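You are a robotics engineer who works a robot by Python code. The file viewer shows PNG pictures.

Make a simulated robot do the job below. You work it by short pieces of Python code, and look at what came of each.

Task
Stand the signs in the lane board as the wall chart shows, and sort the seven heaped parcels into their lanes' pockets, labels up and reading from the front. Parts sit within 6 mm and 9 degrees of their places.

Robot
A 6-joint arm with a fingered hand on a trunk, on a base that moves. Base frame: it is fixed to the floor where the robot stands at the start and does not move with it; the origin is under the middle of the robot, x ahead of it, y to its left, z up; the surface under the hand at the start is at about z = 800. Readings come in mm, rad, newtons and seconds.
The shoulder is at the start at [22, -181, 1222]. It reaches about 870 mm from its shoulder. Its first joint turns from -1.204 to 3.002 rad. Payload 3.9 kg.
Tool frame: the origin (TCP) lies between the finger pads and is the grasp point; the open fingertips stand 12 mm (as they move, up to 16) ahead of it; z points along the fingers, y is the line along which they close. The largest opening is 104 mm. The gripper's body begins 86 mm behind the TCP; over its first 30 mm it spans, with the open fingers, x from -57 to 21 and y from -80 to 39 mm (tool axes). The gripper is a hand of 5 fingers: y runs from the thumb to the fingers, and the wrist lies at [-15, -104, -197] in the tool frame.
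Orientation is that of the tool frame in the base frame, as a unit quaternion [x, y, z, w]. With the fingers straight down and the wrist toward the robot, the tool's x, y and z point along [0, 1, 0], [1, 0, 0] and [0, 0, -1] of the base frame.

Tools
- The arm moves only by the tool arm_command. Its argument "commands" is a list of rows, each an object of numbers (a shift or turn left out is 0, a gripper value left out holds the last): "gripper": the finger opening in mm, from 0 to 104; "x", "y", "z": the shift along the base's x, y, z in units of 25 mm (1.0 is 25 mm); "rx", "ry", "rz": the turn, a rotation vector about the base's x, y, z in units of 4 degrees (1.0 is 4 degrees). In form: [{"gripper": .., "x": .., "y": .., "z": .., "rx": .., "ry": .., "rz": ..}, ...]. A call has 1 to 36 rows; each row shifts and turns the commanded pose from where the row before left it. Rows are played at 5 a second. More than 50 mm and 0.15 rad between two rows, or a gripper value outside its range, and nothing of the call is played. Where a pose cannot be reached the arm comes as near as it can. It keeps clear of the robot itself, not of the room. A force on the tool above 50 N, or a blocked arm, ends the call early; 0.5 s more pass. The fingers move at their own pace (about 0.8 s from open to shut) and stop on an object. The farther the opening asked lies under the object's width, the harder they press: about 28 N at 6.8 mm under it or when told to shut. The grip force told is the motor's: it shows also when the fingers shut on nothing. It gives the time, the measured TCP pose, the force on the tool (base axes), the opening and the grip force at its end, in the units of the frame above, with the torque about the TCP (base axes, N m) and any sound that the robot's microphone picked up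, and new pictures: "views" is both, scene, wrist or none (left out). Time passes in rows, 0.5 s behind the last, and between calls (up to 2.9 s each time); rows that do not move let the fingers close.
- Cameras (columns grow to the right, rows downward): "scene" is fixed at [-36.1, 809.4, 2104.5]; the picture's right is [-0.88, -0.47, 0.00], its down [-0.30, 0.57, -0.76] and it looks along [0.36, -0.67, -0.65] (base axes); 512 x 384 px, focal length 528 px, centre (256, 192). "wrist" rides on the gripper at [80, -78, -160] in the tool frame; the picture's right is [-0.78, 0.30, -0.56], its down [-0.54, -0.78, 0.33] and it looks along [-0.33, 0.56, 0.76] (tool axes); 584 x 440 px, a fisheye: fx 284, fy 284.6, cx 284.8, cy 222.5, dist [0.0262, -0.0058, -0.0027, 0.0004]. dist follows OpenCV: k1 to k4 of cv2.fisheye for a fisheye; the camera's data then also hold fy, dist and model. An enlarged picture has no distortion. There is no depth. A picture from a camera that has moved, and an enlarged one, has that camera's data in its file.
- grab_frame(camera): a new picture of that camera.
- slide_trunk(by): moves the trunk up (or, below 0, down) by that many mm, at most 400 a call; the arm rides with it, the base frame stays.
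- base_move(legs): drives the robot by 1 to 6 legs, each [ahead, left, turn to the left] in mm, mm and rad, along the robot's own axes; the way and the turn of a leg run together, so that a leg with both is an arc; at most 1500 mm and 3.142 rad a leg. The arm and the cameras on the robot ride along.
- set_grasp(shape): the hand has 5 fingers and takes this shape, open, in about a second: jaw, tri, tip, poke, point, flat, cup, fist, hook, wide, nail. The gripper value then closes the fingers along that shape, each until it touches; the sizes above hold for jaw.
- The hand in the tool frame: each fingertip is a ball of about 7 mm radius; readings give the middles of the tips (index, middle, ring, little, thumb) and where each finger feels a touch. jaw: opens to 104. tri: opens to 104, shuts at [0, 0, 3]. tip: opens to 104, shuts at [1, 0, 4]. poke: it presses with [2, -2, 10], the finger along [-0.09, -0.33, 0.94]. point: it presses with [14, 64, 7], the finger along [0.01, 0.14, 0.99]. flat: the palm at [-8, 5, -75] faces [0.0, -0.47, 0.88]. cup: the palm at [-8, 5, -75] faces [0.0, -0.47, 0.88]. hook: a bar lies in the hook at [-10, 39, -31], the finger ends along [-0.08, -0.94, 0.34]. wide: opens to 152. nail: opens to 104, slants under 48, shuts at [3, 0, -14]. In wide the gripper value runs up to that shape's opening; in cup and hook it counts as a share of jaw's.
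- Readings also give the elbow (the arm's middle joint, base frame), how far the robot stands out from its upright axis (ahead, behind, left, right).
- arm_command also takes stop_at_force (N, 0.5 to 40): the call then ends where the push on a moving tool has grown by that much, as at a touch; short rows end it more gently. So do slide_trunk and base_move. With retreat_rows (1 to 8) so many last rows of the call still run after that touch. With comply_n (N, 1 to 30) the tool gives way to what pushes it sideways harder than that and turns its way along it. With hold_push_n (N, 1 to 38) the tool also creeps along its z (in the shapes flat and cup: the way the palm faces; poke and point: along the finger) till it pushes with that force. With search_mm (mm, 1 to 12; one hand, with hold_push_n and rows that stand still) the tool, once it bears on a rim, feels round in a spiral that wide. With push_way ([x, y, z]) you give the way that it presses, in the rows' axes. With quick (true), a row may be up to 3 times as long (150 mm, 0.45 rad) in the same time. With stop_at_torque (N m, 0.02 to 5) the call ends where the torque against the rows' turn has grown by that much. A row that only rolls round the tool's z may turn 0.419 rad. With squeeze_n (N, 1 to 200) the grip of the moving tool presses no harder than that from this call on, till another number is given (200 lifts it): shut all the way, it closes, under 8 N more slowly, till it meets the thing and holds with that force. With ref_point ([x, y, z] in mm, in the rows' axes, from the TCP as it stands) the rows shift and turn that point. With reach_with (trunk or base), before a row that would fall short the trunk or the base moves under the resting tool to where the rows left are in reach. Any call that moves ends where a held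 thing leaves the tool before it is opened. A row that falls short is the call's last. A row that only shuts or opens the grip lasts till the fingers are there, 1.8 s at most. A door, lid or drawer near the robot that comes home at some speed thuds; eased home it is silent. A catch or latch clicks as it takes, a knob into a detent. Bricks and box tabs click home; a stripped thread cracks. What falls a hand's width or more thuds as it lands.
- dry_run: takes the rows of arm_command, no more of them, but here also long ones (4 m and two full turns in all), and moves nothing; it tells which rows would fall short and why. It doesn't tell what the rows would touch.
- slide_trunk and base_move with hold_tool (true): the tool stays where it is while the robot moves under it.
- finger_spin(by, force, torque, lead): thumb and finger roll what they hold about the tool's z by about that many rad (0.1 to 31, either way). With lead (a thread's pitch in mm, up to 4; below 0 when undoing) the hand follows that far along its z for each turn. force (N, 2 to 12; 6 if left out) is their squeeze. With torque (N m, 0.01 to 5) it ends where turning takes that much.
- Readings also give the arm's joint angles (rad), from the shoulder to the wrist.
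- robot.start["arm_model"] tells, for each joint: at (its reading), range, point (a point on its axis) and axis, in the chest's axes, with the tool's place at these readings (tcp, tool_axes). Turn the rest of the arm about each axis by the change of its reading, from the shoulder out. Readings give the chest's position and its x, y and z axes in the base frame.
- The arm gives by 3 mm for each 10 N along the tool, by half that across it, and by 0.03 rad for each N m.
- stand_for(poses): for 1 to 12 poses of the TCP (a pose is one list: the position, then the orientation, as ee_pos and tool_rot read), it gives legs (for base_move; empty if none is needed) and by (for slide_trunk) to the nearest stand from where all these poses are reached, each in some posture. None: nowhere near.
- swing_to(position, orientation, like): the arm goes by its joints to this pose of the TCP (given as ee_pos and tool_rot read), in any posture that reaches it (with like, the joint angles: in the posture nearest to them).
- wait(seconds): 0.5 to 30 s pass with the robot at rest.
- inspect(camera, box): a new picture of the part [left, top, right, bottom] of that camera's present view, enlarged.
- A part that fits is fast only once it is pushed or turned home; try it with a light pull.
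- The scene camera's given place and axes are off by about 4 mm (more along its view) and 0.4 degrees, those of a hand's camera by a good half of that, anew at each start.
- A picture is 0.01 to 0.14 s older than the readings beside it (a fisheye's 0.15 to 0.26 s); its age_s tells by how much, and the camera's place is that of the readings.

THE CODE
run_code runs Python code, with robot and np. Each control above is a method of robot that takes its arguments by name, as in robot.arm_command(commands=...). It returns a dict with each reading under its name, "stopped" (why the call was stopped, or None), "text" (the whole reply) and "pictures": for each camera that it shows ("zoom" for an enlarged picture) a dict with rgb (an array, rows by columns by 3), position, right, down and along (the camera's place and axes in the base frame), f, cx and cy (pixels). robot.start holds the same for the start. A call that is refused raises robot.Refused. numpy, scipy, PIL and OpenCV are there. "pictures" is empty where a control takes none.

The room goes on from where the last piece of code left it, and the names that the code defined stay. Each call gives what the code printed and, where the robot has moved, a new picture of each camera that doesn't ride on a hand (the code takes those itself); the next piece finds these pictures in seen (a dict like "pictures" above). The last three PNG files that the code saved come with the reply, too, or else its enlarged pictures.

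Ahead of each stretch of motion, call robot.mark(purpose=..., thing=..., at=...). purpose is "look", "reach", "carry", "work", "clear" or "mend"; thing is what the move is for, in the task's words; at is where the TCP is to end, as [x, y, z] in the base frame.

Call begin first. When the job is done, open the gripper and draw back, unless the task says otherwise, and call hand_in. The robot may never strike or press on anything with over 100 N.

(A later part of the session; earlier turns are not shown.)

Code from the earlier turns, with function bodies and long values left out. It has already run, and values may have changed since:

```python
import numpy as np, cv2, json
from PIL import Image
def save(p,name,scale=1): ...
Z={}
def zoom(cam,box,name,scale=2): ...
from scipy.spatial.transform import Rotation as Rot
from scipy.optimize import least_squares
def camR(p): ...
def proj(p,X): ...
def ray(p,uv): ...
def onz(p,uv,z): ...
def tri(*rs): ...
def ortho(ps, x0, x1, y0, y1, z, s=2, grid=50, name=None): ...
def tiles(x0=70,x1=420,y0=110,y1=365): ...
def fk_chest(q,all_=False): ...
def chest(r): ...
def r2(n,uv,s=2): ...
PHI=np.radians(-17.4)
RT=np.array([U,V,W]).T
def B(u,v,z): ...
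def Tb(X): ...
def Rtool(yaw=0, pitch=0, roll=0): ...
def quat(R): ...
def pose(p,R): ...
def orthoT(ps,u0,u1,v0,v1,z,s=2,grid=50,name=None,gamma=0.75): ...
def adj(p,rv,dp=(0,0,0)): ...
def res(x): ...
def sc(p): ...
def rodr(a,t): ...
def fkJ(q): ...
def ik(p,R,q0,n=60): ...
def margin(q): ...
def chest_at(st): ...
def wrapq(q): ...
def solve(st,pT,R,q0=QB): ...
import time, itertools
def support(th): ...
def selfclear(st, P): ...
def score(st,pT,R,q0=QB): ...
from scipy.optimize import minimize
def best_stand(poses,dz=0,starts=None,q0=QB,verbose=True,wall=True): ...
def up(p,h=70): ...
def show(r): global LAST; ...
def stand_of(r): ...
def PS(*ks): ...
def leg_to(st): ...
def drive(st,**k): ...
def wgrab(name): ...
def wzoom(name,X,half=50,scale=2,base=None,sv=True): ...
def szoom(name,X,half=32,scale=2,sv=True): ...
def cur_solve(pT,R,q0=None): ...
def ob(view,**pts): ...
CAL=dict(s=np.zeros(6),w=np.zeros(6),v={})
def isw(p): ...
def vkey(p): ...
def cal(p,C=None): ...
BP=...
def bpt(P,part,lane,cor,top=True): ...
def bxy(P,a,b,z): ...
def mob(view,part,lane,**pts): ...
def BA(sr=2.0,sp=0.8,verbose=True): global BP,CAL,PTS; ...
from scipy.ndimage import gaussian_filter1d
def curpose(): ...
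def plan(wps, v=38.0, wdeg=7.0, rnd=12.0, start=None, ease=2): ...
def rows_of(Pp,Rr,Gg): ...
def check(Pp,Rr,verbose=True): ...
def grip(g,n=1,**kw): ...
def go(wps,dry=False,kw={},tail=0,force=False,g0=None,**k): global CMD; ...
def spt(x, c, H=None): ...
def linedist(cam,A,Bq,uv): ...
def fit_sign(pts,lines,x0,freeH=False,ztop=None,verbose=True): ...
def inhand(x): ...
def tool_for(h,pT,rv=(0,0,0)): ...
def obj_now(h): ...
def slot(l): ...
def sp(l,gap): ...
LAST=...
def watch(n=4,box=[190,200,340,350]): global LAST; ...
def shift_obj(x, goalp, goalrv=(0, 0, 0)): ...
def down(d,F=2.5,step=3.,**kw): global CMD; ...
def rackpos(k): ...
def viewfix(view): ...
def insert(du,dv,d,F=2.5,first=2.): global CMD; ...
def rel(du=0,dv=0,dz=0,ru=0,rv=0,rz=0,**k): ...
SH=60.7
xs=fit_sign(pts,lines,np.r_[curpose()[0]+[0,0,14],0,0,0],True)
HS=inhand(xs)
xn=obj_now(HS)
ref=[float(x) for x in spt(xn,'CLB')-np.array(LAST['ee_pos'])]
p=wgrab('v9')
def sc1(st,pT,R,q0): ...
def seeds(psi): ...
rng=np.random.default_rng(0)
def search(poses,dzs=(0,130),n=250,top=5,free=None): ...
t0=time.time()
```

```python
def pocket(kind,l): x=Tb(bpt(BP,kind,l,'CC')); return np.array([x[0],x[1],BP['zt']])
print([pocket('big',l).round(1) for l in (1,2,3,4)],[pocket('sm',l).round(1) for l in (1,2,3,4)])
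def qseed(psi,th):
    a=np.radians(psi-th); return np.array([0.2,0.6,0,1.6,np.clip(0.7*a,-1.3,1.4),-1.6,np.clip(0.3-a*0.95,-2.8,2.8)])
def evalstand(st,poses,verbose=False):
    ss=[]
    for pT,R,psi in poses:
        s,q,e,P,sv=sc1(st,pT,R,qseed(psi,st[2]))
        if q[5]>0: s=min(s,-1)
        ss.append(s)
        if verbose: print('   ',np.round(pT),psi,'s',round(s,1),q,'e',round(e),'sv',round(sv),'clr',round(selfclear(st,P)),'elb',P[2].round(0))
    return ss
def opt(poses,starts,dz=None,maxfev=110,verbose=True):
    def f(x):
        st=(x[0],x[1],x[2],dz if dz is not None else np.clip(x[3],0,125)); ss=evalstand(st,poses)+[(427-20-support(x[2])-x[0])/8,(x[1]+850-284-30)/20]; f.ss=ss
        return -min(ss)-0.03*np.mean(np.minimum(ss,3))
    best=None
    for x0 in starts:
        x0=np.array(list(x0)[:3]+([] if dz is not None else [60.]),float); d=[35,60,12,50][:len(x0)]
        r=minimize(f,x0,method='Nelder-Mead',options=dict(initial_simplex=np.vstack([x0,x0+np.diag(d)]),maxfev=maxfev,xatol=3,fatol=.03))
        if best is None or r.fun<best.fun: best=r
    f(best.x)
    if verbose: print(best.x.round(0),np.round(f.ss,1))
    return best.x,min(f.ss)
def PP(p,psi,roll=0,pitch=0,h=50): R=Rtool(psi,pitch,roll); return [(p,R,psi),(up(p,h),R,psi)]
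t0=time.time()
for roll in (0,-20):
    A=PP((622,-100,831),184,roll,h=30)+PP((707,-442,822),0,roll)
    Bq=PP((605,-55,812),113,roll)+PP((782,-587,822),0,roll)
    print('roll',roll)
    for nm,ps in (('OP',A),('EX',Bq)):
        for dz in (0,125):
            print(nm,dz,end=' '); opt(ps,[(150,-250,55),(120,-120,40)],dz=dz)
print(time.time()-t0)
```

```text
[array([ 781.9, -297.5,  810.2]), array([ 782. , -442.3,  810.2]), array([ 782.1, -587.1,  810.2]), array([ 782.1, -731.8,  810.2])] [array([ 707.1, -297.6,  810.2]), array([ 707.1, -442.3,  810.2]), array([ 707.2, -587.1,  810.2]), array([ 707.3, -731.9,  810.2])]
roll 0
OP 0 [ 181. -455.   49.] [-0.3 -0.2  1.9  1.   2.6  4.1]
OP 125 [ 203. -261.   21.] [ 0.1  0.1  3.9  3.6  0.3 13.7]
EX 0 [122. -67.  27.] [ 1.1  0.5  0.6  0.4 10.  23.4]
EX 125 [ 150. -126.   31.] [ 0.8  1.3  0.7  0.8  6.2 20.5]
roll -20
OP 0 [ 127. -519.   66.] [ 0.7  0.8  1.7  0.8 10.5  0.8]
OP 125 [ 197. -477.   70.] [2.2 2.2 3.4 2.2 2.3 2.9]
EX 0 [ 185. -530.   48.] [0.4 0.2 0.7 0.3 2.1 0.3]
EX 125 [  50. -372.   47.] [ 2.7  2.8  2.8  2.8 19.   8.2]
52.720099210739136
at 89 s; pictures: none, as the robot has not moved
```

```python
from scipy.spatial import ConvexHull
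from scipy.ndimage import map_coordinates
def pmodel(L,Wd,H):
    pts=[]
    for a in np.linspace(-np.pi/2,np.pi/2,9):
        z=H/2*np.sign(np.sin(a))*abs(np.sin(a))**0.6; ins=1-abs(np.cos(a))**0.6
        for sx in(-1,1):
            for sy in(-1,1):
                for b in (0,np.pi/4,np.pi/2):
                    pts.append((sx*(L/2-7*ins-2.5+2.5*np.cos(b)),sy*(Wd/2-6*ins-2.5+2.5*np.sin(b)),z))
    return np.array(pts)
def pRot(x): return Rot.from_euler('ZYX',x[3:6],degrees=True)   # heading of the long axis, pitch, roll
def pworld(x,dims): return (x[:3]+pRot(x).apply(pmodel(*dims)))@RT.T
def outline(cam,x,dims):
    uv=proj(cam,pworld(x,dims)); h=ConvexHull(uv); return uv[h.vertices],h.equations
def edge_pts(cam,x,dims,rmm,mask=None):
    V,eq=outline(cam,x,dims); g=cv2.GaussianBlur(np.asarray(cam['rgb']).astype(np.float32).mean(2),(0,0),1.0)
    sc_=cam['f']/np.linalg.norm(RT@x[:3]-cam['position']); r=rmm*sc_; out=[]
    Vc=np.vstack([V,V[:1]]); d=np.r_[0,np.cumsum(np.linalg.norm(np.diff(Vc,axis=0),axis=1))]
    for s in np.arange(0,d[-1],2.0*sc_):
        p=np.array([np.interp(s,d,Vc[:,0]),np.interp(s,d,Vc[:,1])]); n=eq[np.argmax(eq[:,:2]@p+eq[:,2]),:2]
        t=np.arange(-r-2*sc_,r+2*sc_,0.5); P=p+t[:,None]*n
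        if P.min()<2 or P[:,0].max()>g.shape[1]-3 or P[:,1].max()>g.shape[0]-3: continue
        if mask is not None and mask(p): continue
        v=np.log(map_coordinates(g,[P[:,1],P[:,0]],order=1)+25); gr=np.gradient(gaussian_filter1d(v,max(0.5*sc_,1.))); k=int(4*sc_); gr[:k]=0; gr[-k:]=0; i=np.argmax(gr)
        k2=int(3*sc_); ins=np.exp(v[max(i-k2,0)])-25; ou=np.exp(v[min(i+k2,len(v)-1)])-25
        if ou>55 and ins<0.62*ou and ins<75 and k<i<len(v)-k-1: out.append(P[i])
    return np.array(out).reshape(-1,2),sc_
def fit_parcel(views,x0,dims,free=(0,1,3),freedims=(),masks={},draw='fit.png',rs=(5,3,2),wts={},prior=None):
    x=np.array(x0,float); dims=np.array(dims,float); cams={v:cal(Z[v]) for v in views}; free=list(free); fd=list(freedims)
    for rmm in rs:
        E={v:edge_pts(cams[v],x,dims,rmm,masks.get(v)) for v in views}
        def f(y):
            xx=x.copy(); xx[free]=y[:len(free)]; dd=dims.copy(); dd[fd]=y[len(free):]; r=[]
            for v in views:
                P,s_=E[v]
                if len(P): eq=outline(cams[v],xx,dd)[1]; r+=list((P@eq[:,:2].T+eq[:,2]).max(1)/s_*wts.get(v,1))
            if prior is not None: r+=list(prior(xx))
            return np.array(r)
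        s=least_squares(f,np.r_[x[free],dims[fd]],loss='cauchy',f_scale=0.8,diff_step=None,x_scale=1.); x[free]=s.x[:len(free)]; dims[fd]=s.x[len(free):]
    print('parcel',x.round(1),'dims',dims.round(1),'n',{v:len(E[v][0]) for v in views},'mad',np.median(np.abs(s.fun)).round(2))
    if draw:
        ims=[]
        for v in views:
            im=np.ascontiguousarray((255*(np.asarray(cams[v]['rgb'])/255.)**.7).astype(np.uint8)); V,_=outline(cams[v],x,dims)
            cv2.polylines(im,[(V*16).astype(np.int32)],True,(255,0,0),1,cv2.LINE_AA,4)
            for p in E[v][0]: cv2.circle(im,(int(p[0]),int(p[1])),1,(0,255,0),-1)
            ims.append(np.pad(im,((0,584-im.shape[0]),(0,0),(0,0))))
        Image.fromarray(np.hstack(ims)).save(draw)
    return x,dims
szoom('sB2',B(610,-85,820),32,sv=False); szoom('sA2',B(570,135,820),32,sv=False); szoom('sL1',B(922,130,810),26,sv=False)
ZT=801.3
xEX,dB=fit_parcel(['sB2','h','v1B'],[612,-62,ZT+9.3,23,0,0],[120,56,18.6],freedims=(0,1),draw='f1.png')
xOP,dS=fit_parcel(['sB2','h','v1B'],[622,-98,ZT+28,95,0,0],[98,38,18.6],freedims=(0,1),draw='f2.png')
xL1,dL=fit_parcel(['sL1','v1L1'],[926,127,ZT+9.3,-19,0,0],[120,56,18.6],freedims=(0,1),draw='f3.png',rs=(8,5,3,2))
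```

```text
parcel [608.3 -61.6 810.6  23.7   0.    0. ] dims [117.3  55.4  18.6] n {'sB2': 105, 'h': 131, 'v1B': 57} mad 0.55
parcel [619.8 -98.1 829.3  94.3   0.    0. ] dims [95.3 39.7 18.6] n {'sB2': 65, 'h': 36, 'v1B': 42} mad 0.32
parcel [922.3 129.8 810.6 -17.6   0.    0. ] dims [116.1  51.6  18.6] n {'sL1': 141, 'v1L1': 101} mad 0.33
at 89 s; pictures: f1.png, f2.png, f3.png
```

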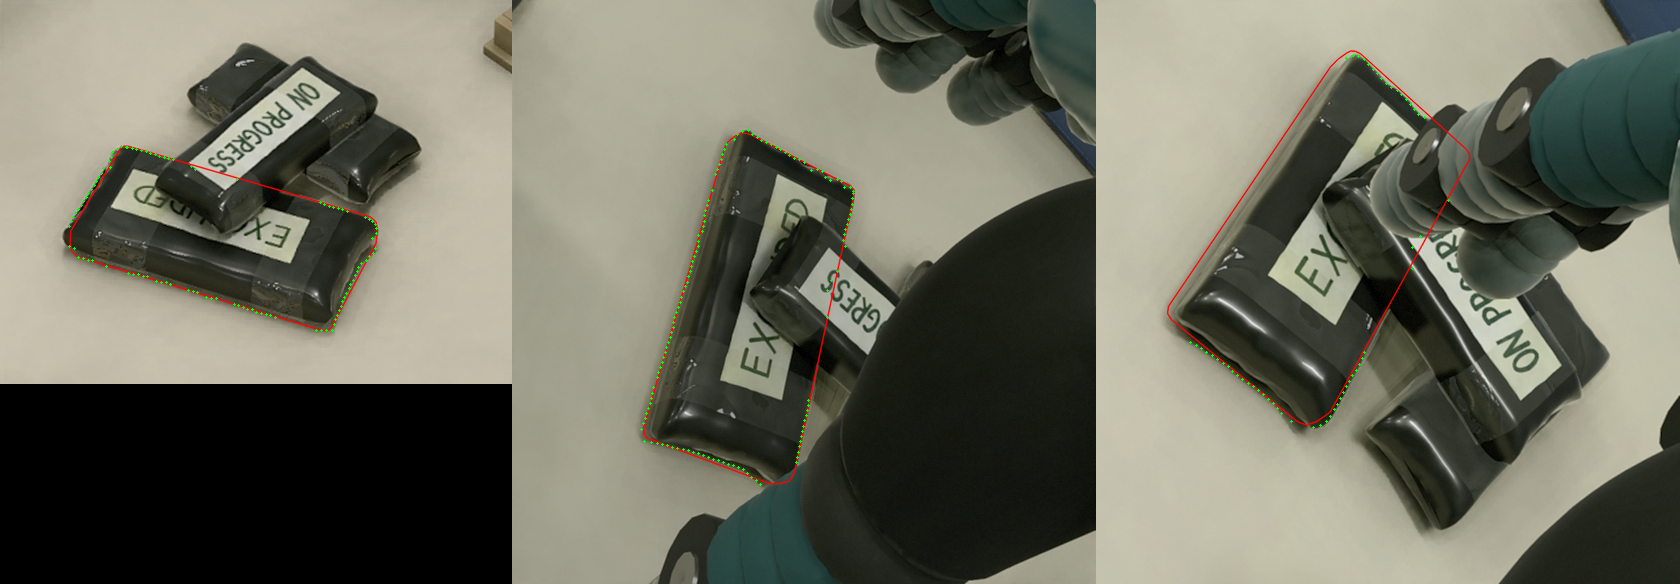

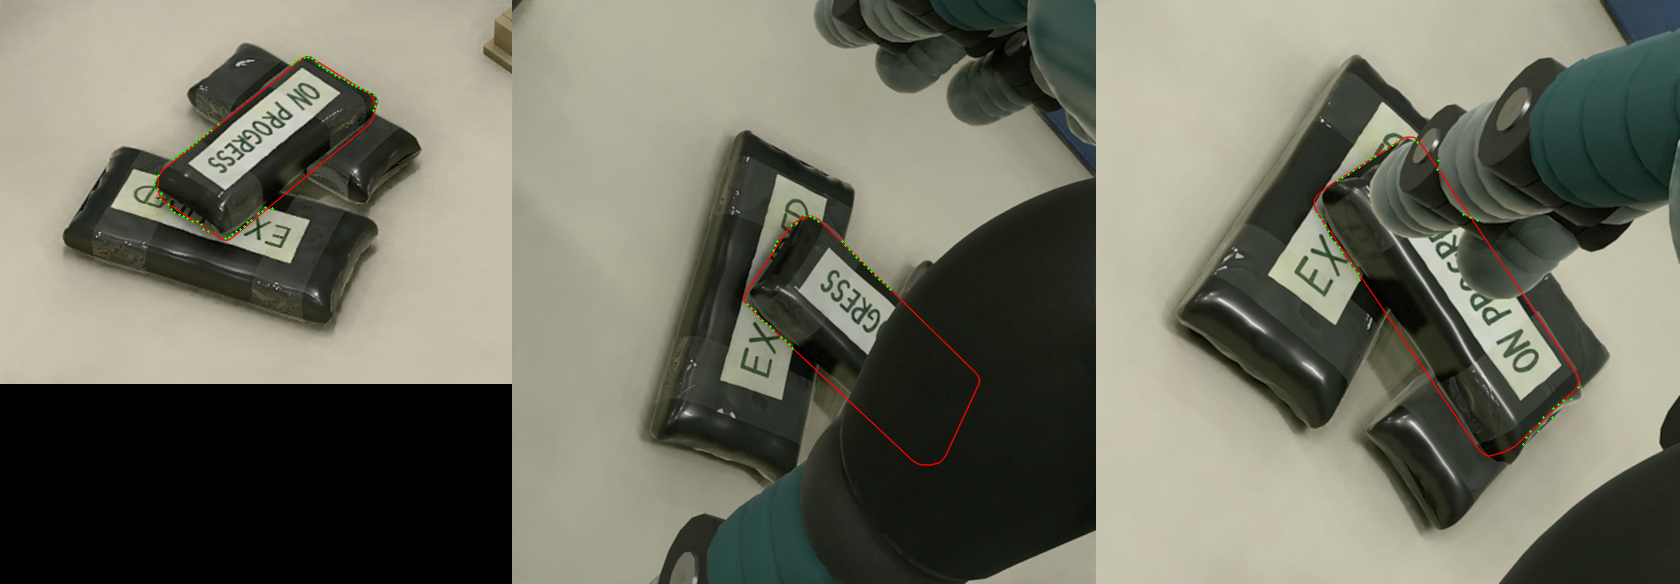

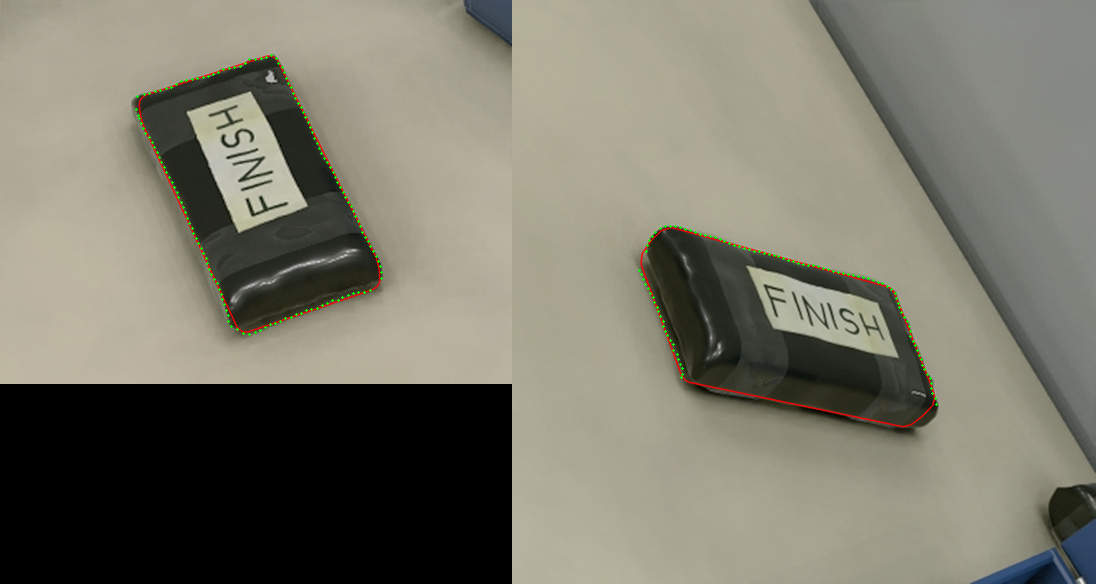

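```python
t0=time.time()
for r1,r2 in ((-20,-20),(-20,0),(-15,-10),(-10,0),(-25,-25)):
    A=PP((620.8,-98,830),184.3,r1,h=30)+PP((707,-442,821),0,r1,h=45)
    Bq=PP((608.3,-61.6,812),113.7,r2,h=45)+PP((782,-587,821),0,r2,h=45)
    print(r1,r2,end=' '); opt(A+Bq,[(150,-400,60),(120,-300,50)],dz=125,maxfev=70)
print(time.time()-t0)
```

```text
-20 -20 [ 110. -328.   50.] [ 0.8  0.9  3.7  2.7  0.9  1.1  2.5  0.9 11.5 10.4]
-20 0 [ 138. -328.   42.] [ 0.8  0.8  4.1  3.7  1.1  0.8  1.7  0.8  7.8 10.4]
-15 -10 [ 117. -315.   46.] [ 0.6  0.6  3.8  2.8  1.   1.1  1.9  0.6 10.5 11. ]
-10 0 [ 142. -314.   41.] [ 0.4  0.4  4.   3.1  0.6  0.4  1.6  0.6  7.3 11.1]
-25 -25 [  69. -262.   54.] [ 1.   1.   3.1  1.6  3.2  3.3  1.8  1.  16.6 13.7]
28.762669801712036
at 89 s; pictures: none, as the robot has not moved
```

```python
r1,r2=-20,-15
A=PP((620.8,-98,830),184.3,r1,h=30)+PP((707,-442,821),0,r1,h=45)
Bq=PP((608.3,-61.6,812),113.7,r2,h=45)+PP((782,-587,821),0,r2,h=45)
for st in [(110,-328,50,125),(120,-340,50,125),(100,-300,52,125)]:
    print(st); evalstand(st,A+Bq,True)
```

```text
(110, -328, 50, 125)
    [621. -98. 830.] 184.3 s 0.8 [ 0.77  0.23  0.    0.69  0.8  -1.8  -2.61] e 0 sv 31 clr 164 elb [ 470. -289. 1126.]
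    [621. -98. 860.] 184.3 s 0.9 [ 0.71  0.24  0.    0.91  0.85 -1.9  -2.49] e 0 sv 48 clr 158 elb [ 465. -304. 1113.]
    [ 707 -442  821] 0 s 3.8 [-0.25  0.59  0.    1.6  -0.17 -1.2   1.02] e 0 sv 91 clr 201 elb [ 368. -581. 1076.]
    [ 707 -442  866] 0 s 2.8 [-0.31  0.71  0.    1.77 -0.07 -1.32  1.06] e 0 sv 71 clr 232 elb [ 387. -607. 1101.]
    [608. -62. 812.] 113.7 s 1.4 [ 0.31  0.14  0.    1.39  0.65 -1.19 -1.3 ] e 0 sv 95 clr 73 elb [ 370. -364. 1039.]
    [608. -62. 857.] 113.7 s 1.6 [ 0.3   0.16  0.    1.54  0.64 -1.31 -1.21] e 0 sv 99 clr 76 elb [ 372. -369. 1038.]
    [ 782 -587  821] 0 s 2.1 [-0.48  0.97  0.    1.32  0.19 -0.7   1.2 ] e 0 sv 58 clr 293 elb [ 426. -650. 1171.]
    [ 782 -587  866] 0 s 0.3 [-0.82  1.28  0.    1.48  0.24 -0.66  1.58] e 0 sv 21 clr 360 elb [ 470. -666. 1262.]
(120, -340, 50, 125)
    [621. -98. 830.] 184.3 s 0.9 [ 0.76  0.2   0.    0.72  0.79 -1.8  -2.58] e 0 sv 34 clr 157 elb [ 473. -296. 1122.]
    [621. -98. 860.] 184.3 s 0.9 [ 0.71  0.22  0.    0.92  0.84 -1.9  -2.47] e 0 sv 50 clr 151 elb [ 468. -310. 1110.]
    [ 707 -442  821] 0 s 3.8 [-0.24  0.55  0.    1.63 -0.21 -1.23  1.01] e 0 sv 92 clr 189 elb [ 370. -585. 1068.]
    [ 707 -442  866] 0 s 2.9 [-0.29  0.66  0.    1.79 -0.11 -1.35  1.03] e 0 sv 74 clr 218 elb [ 387. -610. 1090.]
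    [608. -62. 812.] 113.7 s 0.7 [ 0.32  0.1   0.    1.39  0.61 -1.19 -1.29] e 0 sv 96 clr 62 elb [ 372. -366. 1038.]
    [608. -62. 857.] 113.7 s 0.8 [ 0.31  0.11  0.    1.54  0.6  -1.31 -1.21] e 0 sv 99 clr 64 elb [ 373. -370. 1037.]
    [ 782 -587  821] 0 s 2.2 [-0.5   0.96  0.    1.38  0.16 -0.74  1.23] e 0 sv 60 clr 292 elb [ 433. -665. 1170.]
    [ 782 -587  866] 0 s 0.1 [-0.84  1.3   0.    1.54  0.21 -0.7   1.64] e 0 sv 18 clr 364 elb [ 482. -678. 1267.]
(100, -300, 52, 125)
    [621. -98. 830.] 184.3 s 1.3 [ 0.67  0.32  0.    0.84  0.9  -1.85 -2.57] e 0 sv 42 clr 168 elb [ 464. -290. 1109.]
    [621. -98. 860.] 184.3 s 0.7 [ 0.62  0.35  0.    1.02  0.96 -1.93 -2.46] e 0 sv 54 clr 168 elb [ 463. -305. 1102.]
    [ 707 -442  821] 0 s 3.3 [-0.38  0.72  0.    1.61 -0.08 -1.14  1.15] e 0 sv 81 clr 235 elb [ 381. -583. 1109.]
    [ 707 -442  866] 0 s 2.0 [-0.49  0.9   0.    1.77  0.05 -1.23  1.26] e 0 sv 54 clr 277 elb [ 409. -611. 1155.]
    [608. -62. 812.] 113.7 s 3.3 [ 0.23  0.25  0.    1.47  0.75 -1.18 -1.27] e 0 sv 92 clr 101 elb [ 374. -370. 1038.]
    [608. -62. 857.] 113.7 s 3.9 [ 0.22  0.28  0.    1.62  0.75 -1.27 -1.17] e 0 sv 94 clr 111 elb [ 380. -379. 1039.]
    [ 782 -587  821] 0 s 1.6 [-0.58  1.03  0.    1.25  0.22 -0.58  1.28] e 0 sv 47 clr 307 elb [ 431. -624. 1192.]
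    [ 782 -587  866] 0 s -1.8 [-1.15  1.47  0.    1.37  0.09 -0.44  2.07] e 12 sv 3 clr 390 elb [ 501. -607. 1307.]
at 89 s; pictures: none, as the robot has not moved
```

```python
r=show(robot.slide_trunk(by=120)); CMD=None
print(r['chest position'],r['chest axes'],r['trunk travel left (down, up)'],r['robot x, y, heading'])
x,y,h=r['robot x, y, heading']; Rz=Rot.from_euler('z',h).as_matrix(); c,Rc=chest(r); print(Rz.T@(c-[x,y,0]),Rz.T@Rc)
```

```text
t 91.3 stop: None | T [ 859.6 -297.4  975.4] ZYX [ 1.  -3.7  0.2] F [-0.5  0.2  0.1] M [ 0.01  0.   -0.02] w 18.9 gf 0.1 q [ 0.88  0.46  0.    0.63 -0.   -0.9   0.45]
[-90.9, -295.2, 1346.3] [[0.9092, 0.4163, -0.002], [-0.4163, 0.9092, 0.0035], [0.0033, -0.0023, 1.0]] [-448.0, 9.0] [-67.2, -281.5, 0.432]
[ -27.26   -2.52 1346.3 ] [[ 1.  0.  0.]
 [-0.  1. -0.]
 [-0.  0.  1.]]
at 91 s; pictures: scene
```

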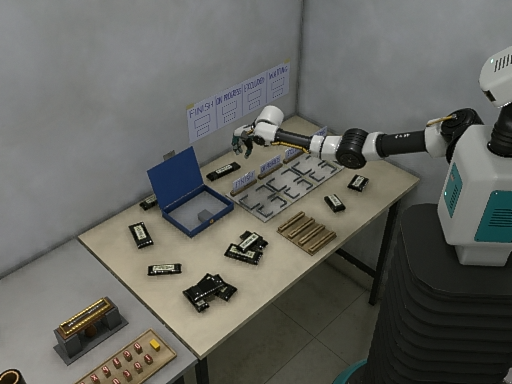

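```python
def chest_at(st):
    u,v,th,dz=st; h=PHI+np.radians(th); Rz=Rot.from_euler('z',h).as_matrix(); t=dz/123.5
    return B(u,v,0)+Rz@np.array([-15-12.3*t,-1.5,1222.8+dz]),Rz@Rot.from_euler('y',0.0465*(1-t)-0.002*t).as_matrix()
DZ=123.5
for r1,r2 in ((-20,-15),(-20,-20),(-25,-25),(-20,-5)):
    A=PP((620.8,-98,830),184.3,r1,h=30)+PP((707,-442,821),0,r1,h=35)
    Bq=PP((608.3,-61.6,812),113.7,r2,h=45)+PP((782,-587,821),0,r2,h=30)
    print(r1,r2,end=' '); x,_=opt(A+Bq,[(150,-340,55),(110,-280,48)],dz=DZ,maxfev=80)
evalstand((*x,DZ),A+Bq,True)
```

```text
-20 -15 [ 123. -331.   52.] [ 1.   1.   3.7  3.   1.2  1.5  2.1  1.   9.8 10.2]
-20 -20 [ 117. -332.   54.] [ 1.   1.   3.5  2.7  1.8  2.2  2.3  1.1 10.7 10.2]
-25 -25 [ 109. -319.   56.] [ 1.4  1.3  3.5  2.7  2.7  3.3  2.4  1.3 11.8 10.8]
-20 -5 [ 136. -328.   47.] [ 0.9  0.9  4.   3.5  0.9  0.9  1.7  0.9  8.2 10.4]
    [621. -98. 830.] 184.3 s 0.9 [ 0.73  0.14  0.    0.7   0.74 -1.79 -2.59] e 0 sv 33 clr 141 elb [ 474. -296. 1125.]
    [621. -98. 860.] 184.3 s 0.9 [ 0.68  0.15  0.    0.9   0.78 -1.9  -2.48] e 0 sv 50 clr 134 elb [ 468. -308. 1112.]
    [ 707 -442  821] 0 s 4.0 [-0.24  0.47  0.    1.62 -0.27 -1.23  0.93] e 0 sv 95 clr 171 elb [ 359. -575. 1055.]
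    [ 707 -442  856] 0 s 3.5 [-0.27  0.54  0.    1.75 -0.2  -1.33  0.93] e 0 sv 85 clr 190 elb [ 369. -591. 1066.]
    [608. -62. 812.] 113.7 s 0.9 [ 0.4   0.06  0.    1.23  0.64 -1.32 -1.27] e 0 sv 90 clr 66 elb [ 397. -342. 1055.]
    [608. -62. 857.] 113.7 s 0.9 [ 0.39  0.07  0.    1.39  0.63 -1.44 -1.18] e 0 sv 101 clr 65 elb [ 396. -345. 1054.]
    [ 782 -587  821] 0 s 1.7 [-0.57  0.99  0.    1.39  0.24 -0.57  1.26] e 0 sv 49 clr 302 elb [ 429. -684. 1179.]
    [ 782 -587  851] 0 s 0.9 [-0.76  1.16  0.    1.49  0.22 -0.55  1.52] e 0 sv 34 clr 342 elb [ 453. -699. 1232.]
at 91 s; pictures: none, as the robot has not moved
```

```python
gOP=np.array([620.8,-98.2,834.5]); ROP=Rtool(184.3,0,-20)
robot.mark(purpose='reach',thing='ON PROGRESS parcel',at=list(B(*gOP)))
r=drive((120,-332,53),hold_tool=True); CMD=None
wps=[((720,-240,920),Rtool(60,0,-10),None),((650,-150,885),Rtool(125,0,-20),None),(gOP+[0,0,28],ROP,None)]
go(wps,g0=56,rnd=25,dry=True)
```

```text
t 94.5 stop: None | T [ 858.6 -293.3  978. ] ZYX [ 1.1 -3.7  0.2] F [ 0.1  0.  -0.4] M [-0.03  0.01  0.  ] w 18.9 gf 0.0 q [ 0.22  0.71  0.    1.51  0.16 -1.27  0.9 ]
stand [ 121.9 -329.8   52.8  123. ] want (120, -332, 53)
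rows 29 margin 0.11 sv 52 err 0.1 elbow z 1066 q [ 0.63  0.28  0.    0.97  0.9  -1.9  -2.43]
every row is in reach
fingertips at the last pose, as now bent (base frame): [[545.0, -282.0, 855.0], [549.0, -266.0, 862.0], [571.0, -276.0, 922.0], [575.0, -269.0, 932.0], [581.0, -282.0, 859.0]]
at 95 s; pictures: scene
```

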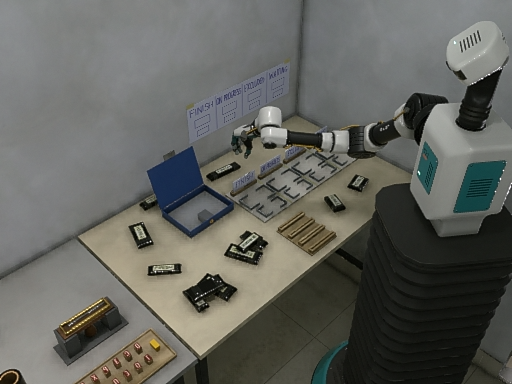

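```python
r=go(wps,g0=56,rnd=25,wdeg=8); print(r['fingertips'])
p=wgrab('v22'); wzoom('v22P',B(620,-98,829),70,base=p); szoom('s22P',B(620,-98,850),32)
x,_=fit_parcel(['v22P'],xOP,dS,draw='f1.png')
```

```text
rows 25 margin 0.11 sv 52 err 0.1 elbow z 1066 q [ 0.63  0.28  0.    0.97  0.9  -1.9  -2.43]
t 100.2 stop: None | T [619.5 -99.4 862.6] ZYX [-175.3   -0.3  -20.1] F [ 0.5 -0.9 -0.7] M [0.01 0.03 0.  ] w 54.7 gf 0.0 q [ 0.62  0.28  0.    0.99  0.91 -1.91 -2.43]
    joints allow a turn about the tool's z of : [5.061, -0.524]
[[8.1, 33.7, 3.8], [-9.1, 35.7, 4.6], [-24.8, -6.7, -54.9], [-36.0, -8.1, -60.9], [-0.4, -35.8, 3.5]]
parcel [ 623.  -100.9  829.3   91.3    0.     0. ] dims [95.3 39.7 18.6] n {'v22P': 32} mad 0.49
at 100 s; pictures: scene, v22P.png, s22P.png, f1.png
```

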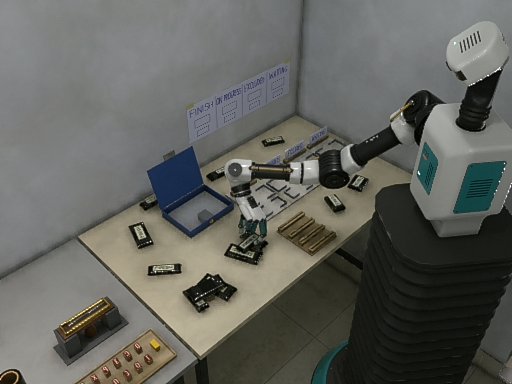

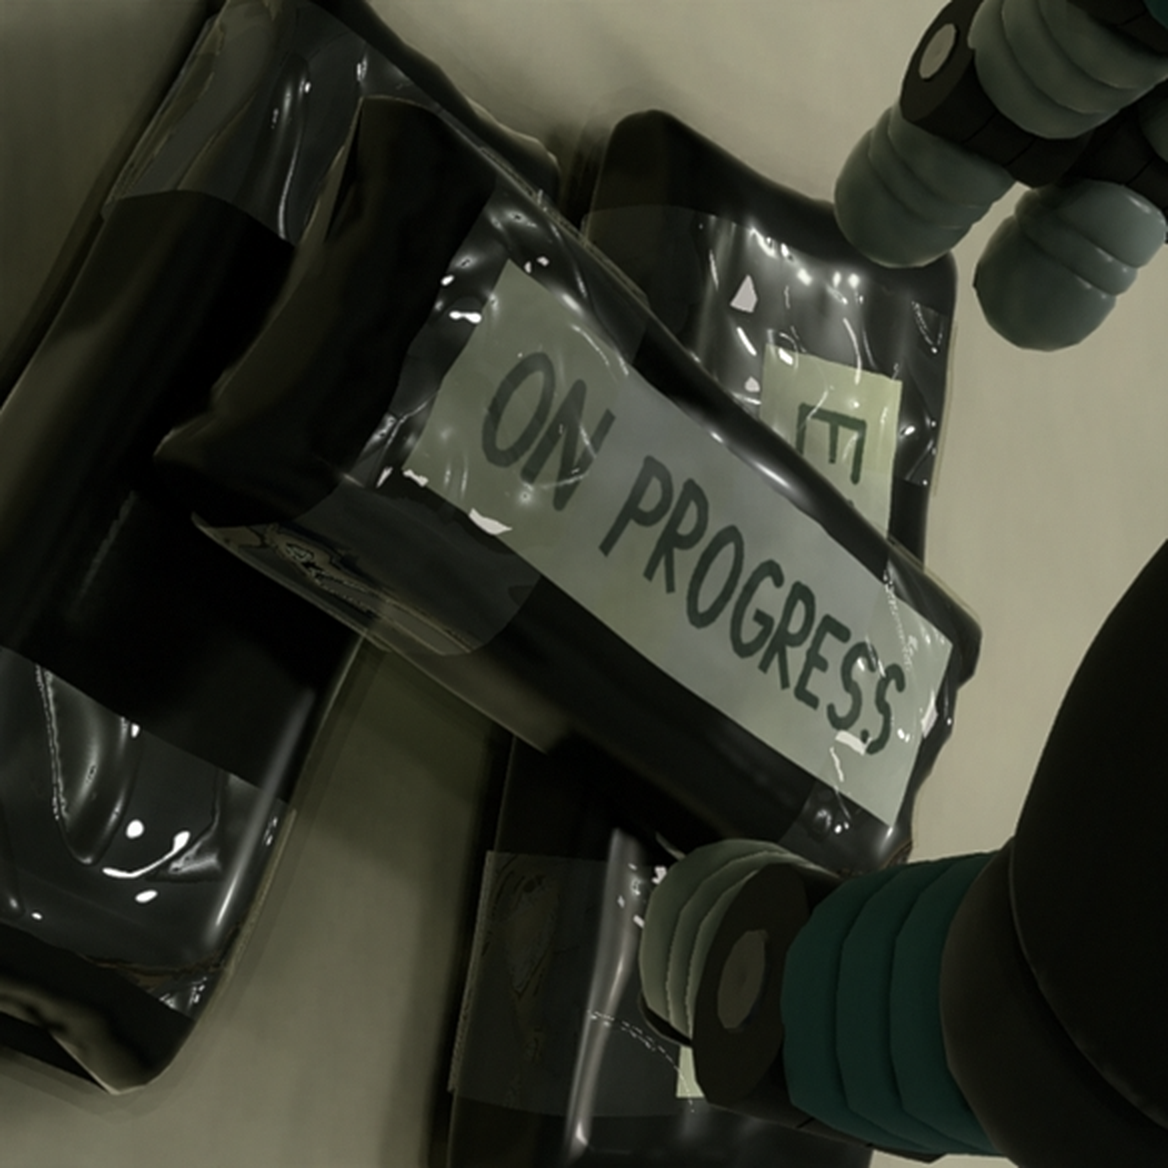

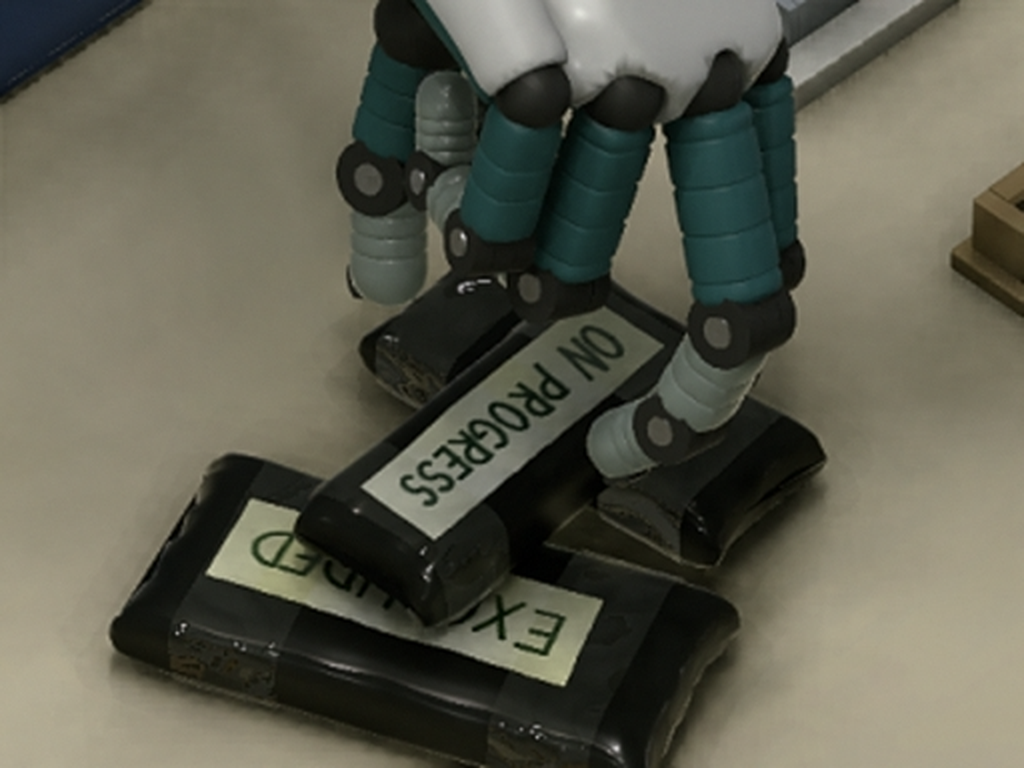

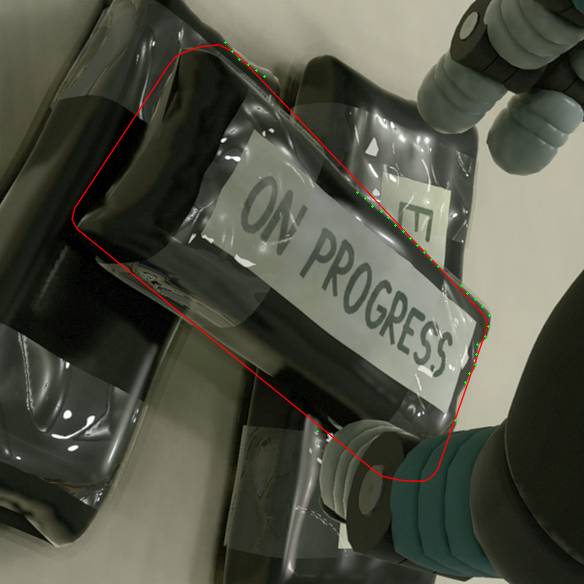

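```python
new=dict(o3=(508,258),o4=(402,468),o2=(950,641),o1=(892,826),x4=(766,345),x3=(901,379))
for k,uv in new.items(): print(k,Tb(PTS[k]).round(1),Tb(onz(cal(Z['v22P']),np.array(uv)/2,PTS[k][2])).round(1))
ob('v22P',**new); BA(verbose=False); print(CAL['s'],CAL['w'],CAL['v'][vkey(Z['v22P'])])
for k in ('o1','o2','o3','o4','x1','x2','x3','x4'): print(k,Tb(PTS[k]).round(1))
xOP,_=fit_parcel(['sB2','h','v1B'],xOP,[97,38,18.6],draw=None)
def overlay(v,x,dims,name,scale=2):
    im=np.ascontiguousarray((255*(np.asarray(Z[v]['rgb'])/255.)**.6).astype(np.uint8)); V,_=outline(cal(Z[v]),x,dims); cv2.polylines(im,[(V*16).astype(np.int32)],True,(255,0,0),1,cv2.LINE_AA,4); save(dict(rgb=im),name,scale)
overlay('v22P',xOP,[97,38,18.6],'f1.png')
```

```text
o3 [ 614.9 -136.1  838.2] [ 614.4 -134.6  838.2]
o4 [ 636.7 -135.   838.1] [ 636.3 -132.9  838.1]
o2 [608.1 -62.8 837.8] [606.7 -60.5 837.8]
o1 [629.3 -62.3 838.2] [628.2 -59.2 838.2]
x4 [584.2 -88.3 819.3] [584.7 -87.3 819.3]
x3 [572.3 -65.8 819. ] [572.3 -65.1 819. ]
[-0.76  2.48 -0.16 -1.36 -2.13 -1.65] [-0.61 -2.43  0.1  -1.55 -0.71 -0.26] [ 0.28  0.35 -0.96 -0.23 -0.13 -0.  ]
o1 [628.7 -61.3 839.6]
o2 [607.4 -62.1 839. ]
o3 [ 614.5 -135.5  839. ]
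o4 [ 636.4 -134.1  839.1]
x1 [657.3 -55.5 818.9]
x2 [646.9 -33.9 819.5]
x3 [572.2 -65.4 819.3]
x4 [584.4 -87.8 819.5]
parcel [620.3 -98.  829.3  95.1   0.    0. ] dims [97.  38.  18.6] n {'sB2': 66, 'h': 38, 'v1B': 49} mad 0.64
at 100 s; pictures: f1.png
```

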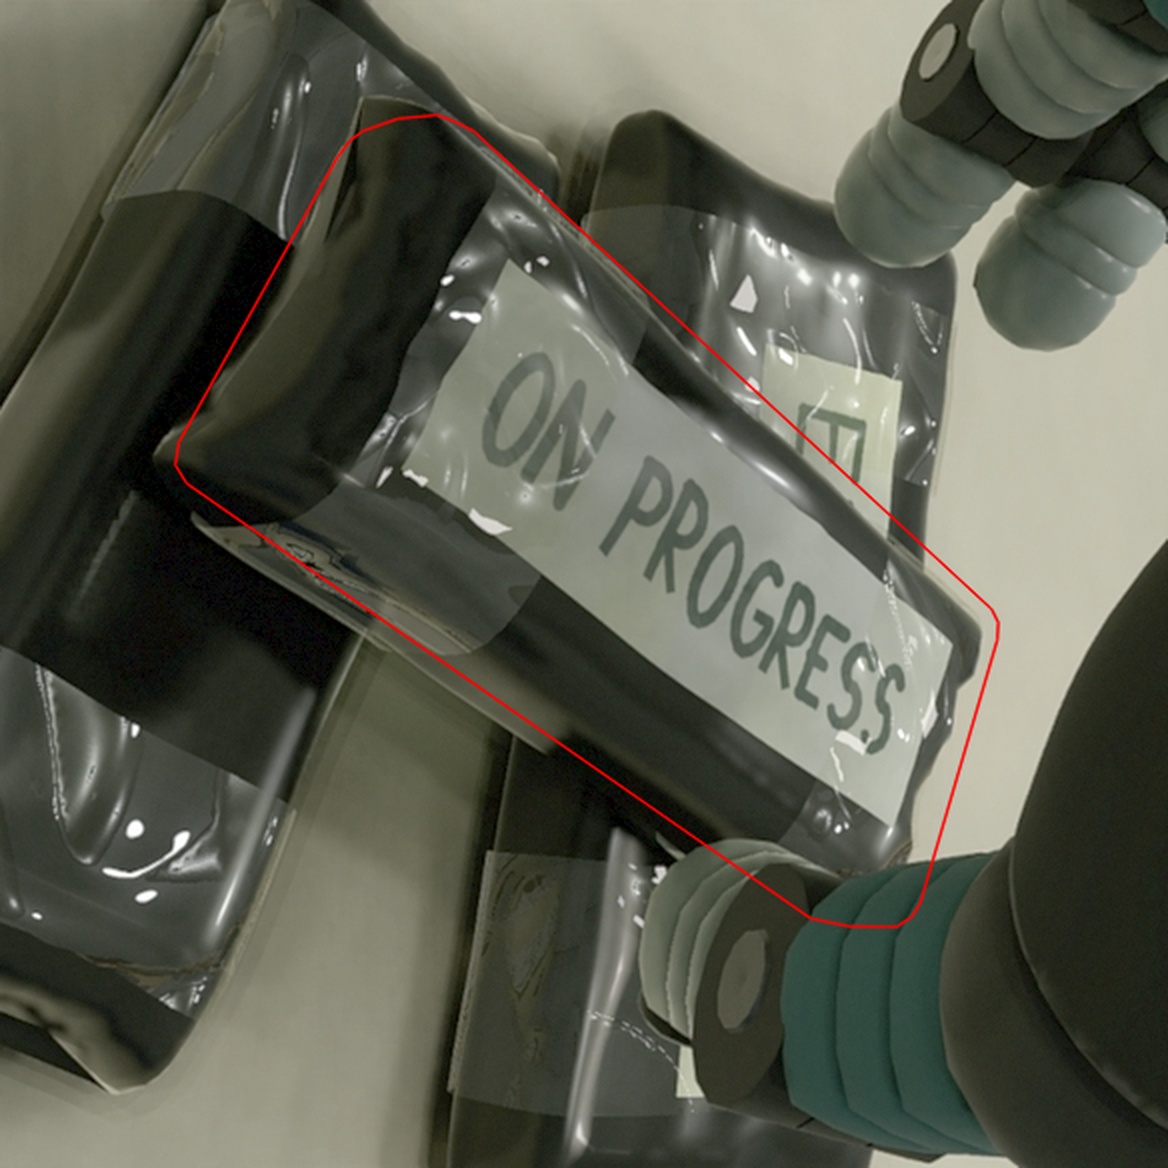

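```python
gOP=np.array([622.0,-99.6,834.5])
r=go([(gOP,ROP)],v=12,kw=dict(stop_at_force=3))
if not r['stopped']:
    r=grip(20,2,squeeze_n=9); print(r['text'])
    p=wgrab('v23'); wzoom('v23P',B(620,-98,829),85,base=p)
```

```text
rows 4 margin 0.11 sv 38 err 0.1 elbow z 1108 q [ 0.68  0.26  0.    0.79  0.85 -1.81 -2.54]
t 102.5 stop: None | T [622.  -99.9 834.4] ZYX [-175.6   -0.4  -20. ] F [-0.9 -0.5 -0.6] M [0.01 0.   0.03] w 54.7 gf 0.0 q [ 0.67  0.27  0.    0.8   0.86 -1.82 -2.53]
    joints allow a turn about the tool's z of : [5.411, -0.524]
t 104.0 stop: None | T [622.1 -99.7 834.5] ZYX [-175.7   -0.4  -20. ] F [ 0.8 -0.5 -0.2] M [ 0.    0.02 -0.01] w 31.9 gf 9.2 q [ 0.67  0.27  0.    0.8   0.86 -1.82 -2.53]
    mean force : [-0.03, 0.0, 0.01]
    touch : [[9.1, 18.2, 3.8], [-8.6, 17.8, 3.5], None, None, [0.0, -20.4, 3.1]]
    joints allow a turn about the tool's z of : [5.411, -0.524]
[[9.8, 21.8, 3.7], [-7.9, 23.2, 3.8], [-25.4, -7.3, -61.9], [-36.0, -8.7, -66.6], [-0.8, -25.7, 3.0]]
t: 104.0
ee_pos: [563.8, -281.2, 834.5]
tool_rot: [-0.612, 0.772, 0.111, 0.134]
wrist_force: [0.6, -0.7, -0.2]
mean force: [-0.03, 0.0, 0.01]
moment: [0.01, 0.02, -0.01]
width: 31.9
finger_force: 9.2
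shape: tri
fingertips: [[9.8, 21.8, 3.7], [-7.9, 23.2, 3.8], [-25.4, -7.3, -61.9], [-36.0, -8.7, -66.6], [-0.8, -25.7, 3.0]]
touch: [[9.1, 18.2, 3.8], [-8.6, 17.8, 3.5], -, -, [0.0, -20.4, 3.1]]
joint angles: [0.674, 0.265, 0.0, 0.803, 0.859, -1.822, -2.534]
elbow: [358.7, -431.8, 1114.4]
joints allow a turn about the tool's z of: [5.411, -0.524]
trunk travel left (down, up): [-450.0, 8.0]
robot x, y, heading: [17.7, -351.2, 0.617]
stands out: [569.0, 321.0, 296.0, 428.0]
chest position: [-6.1, -369.0, 1345.8]
chest axes: [[0.813, 0.5822, -0.0018], [-0.5822, 0.813, 0.0028], [0.003, -0.0012, 1.0]]
at 104 s; pictures: scene, v23P.png
```

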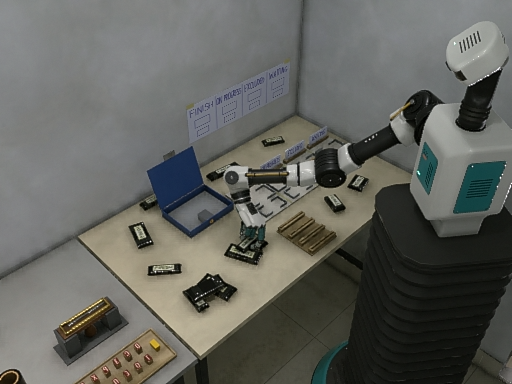

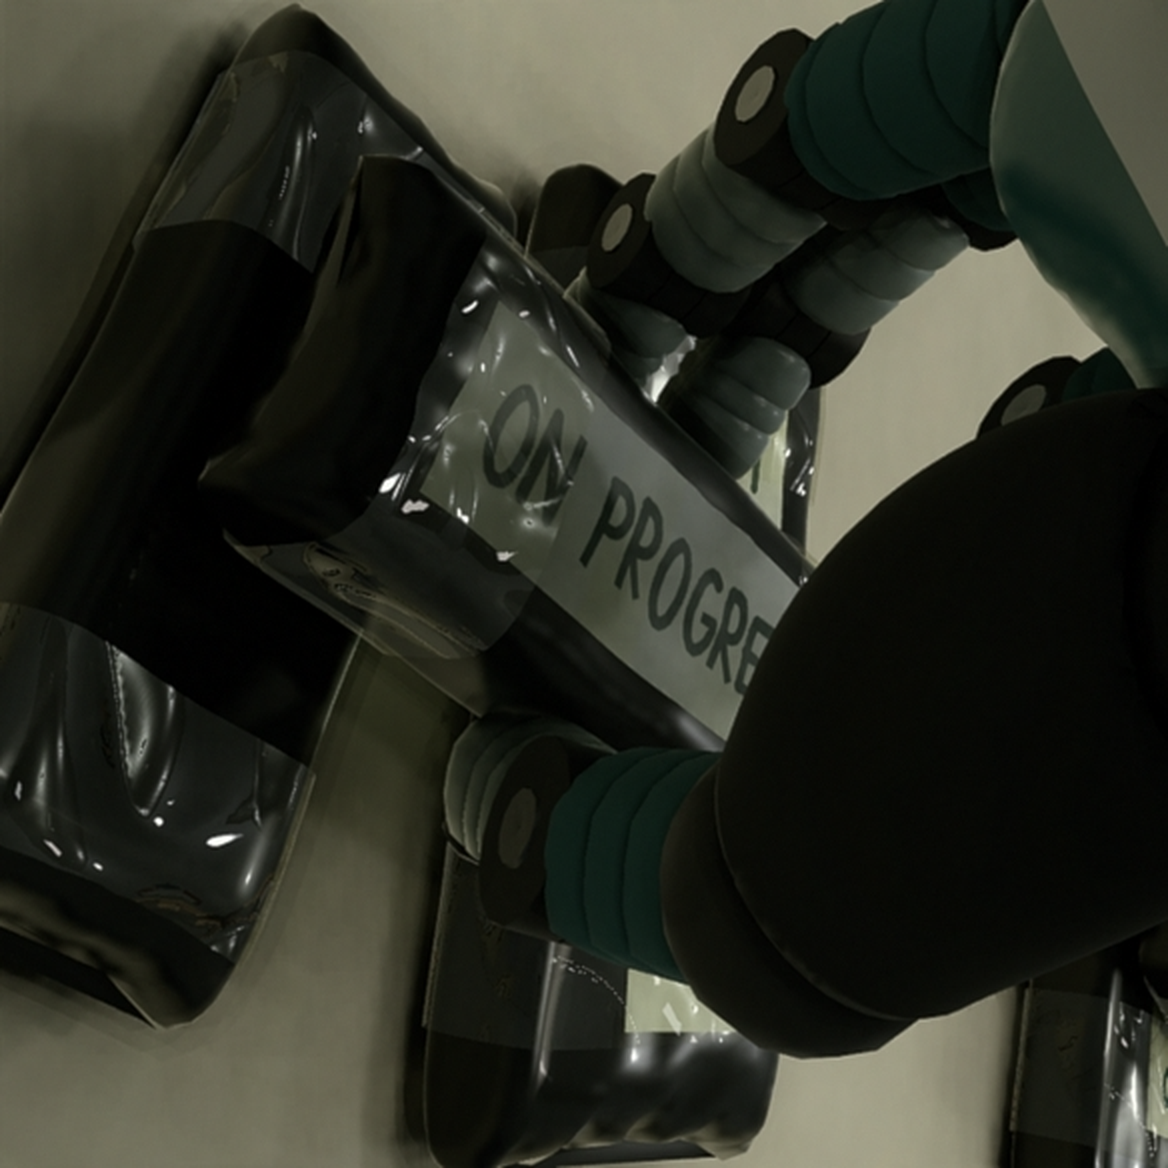

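```python
def p_inhand(x):
    p,R=curpose(); Ro=RT@pRot(x).as_matrix(); return R.T@(RT@(np.array(x[:3])-p)),R.T@Ro
def p_tool(h,c,head=-90,pitch=0,roll=0):
    Ro=RT@pRot([0,0,0,head,pitch,roll]).as_matrix(); R=Ro@h[1].T; return np.array(c,float)-Tb(R@h[0]),R
def p_now(h):
    p,R=curpose(); return np.r_[p+Tb(R@h[0]),Rot.from_matrix(RT.T@R@h[1]).as_euler('ZYX',degrees=True)]
HP=p_inhand([623.2,-98.8,829.5,94.6,0,0])
pk=pocket('sm',2); pa,Ra=p_tool(HP,pk+[0,0,9.4+17]); print(pa)
robot.mark(purpose='carry',thing='ON PROGRESS parcel',at=list(B(*(pa-[0,0,17]))))
wps=[(gOP+[0,0,24],None,None,15),((640,-190,866),Rtool(125,0,-20)),((680,-330,866),Rtool(55,0,-20)),(pa+[0,0,16],Ra),(pa,Ra,None,15)]
r=go(wps,rnd=8,wdeg=7.5,tail=1)
if r:
    print(r['fingertips'])
    p=wgrab('v24'); wzoom('v24P',B(*pk)+[0,0,20],90,base=p); szoom('s24P',B(*pk)+[0,0,25],32)
```

```text
[ 708.51 -441.22  841.72]
rows 29 margin 0.13 sv 38 err 0.0 elbow z 1070 q [-0.37  0.66  0.    1.71 -0.12 -1.29  1.11]
t 111.1 stop: None | T [ 708.5 -441.9  840.5] ZYX [ -0.   -0.5 -20. ] F [ 0.5  0.1 -0.6] M [-0.   -0.06 -0.02] w 32.6 gf 9.0 q [-0.37  0.65  0.    1.71 -0.13 -1.29  1.11]
    touch : [[9.3, 17.4, 4.4], [-8.9, 16.8, 3.7], None, None, [0.1, -20.1, 3.2]]
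    joints allow a turn about the tool's z of : [1.745, -3.491]
[[9.8, 21.8, 3.7], [-8.5, 23.4, 3.8], [-25.3, -3.8, -65.6], [-36.7, -5.1, -69.5], [-0.8, -25.7, 3.0]]
at 111 s; pictures: scene, v24P.png, s24P.png
```

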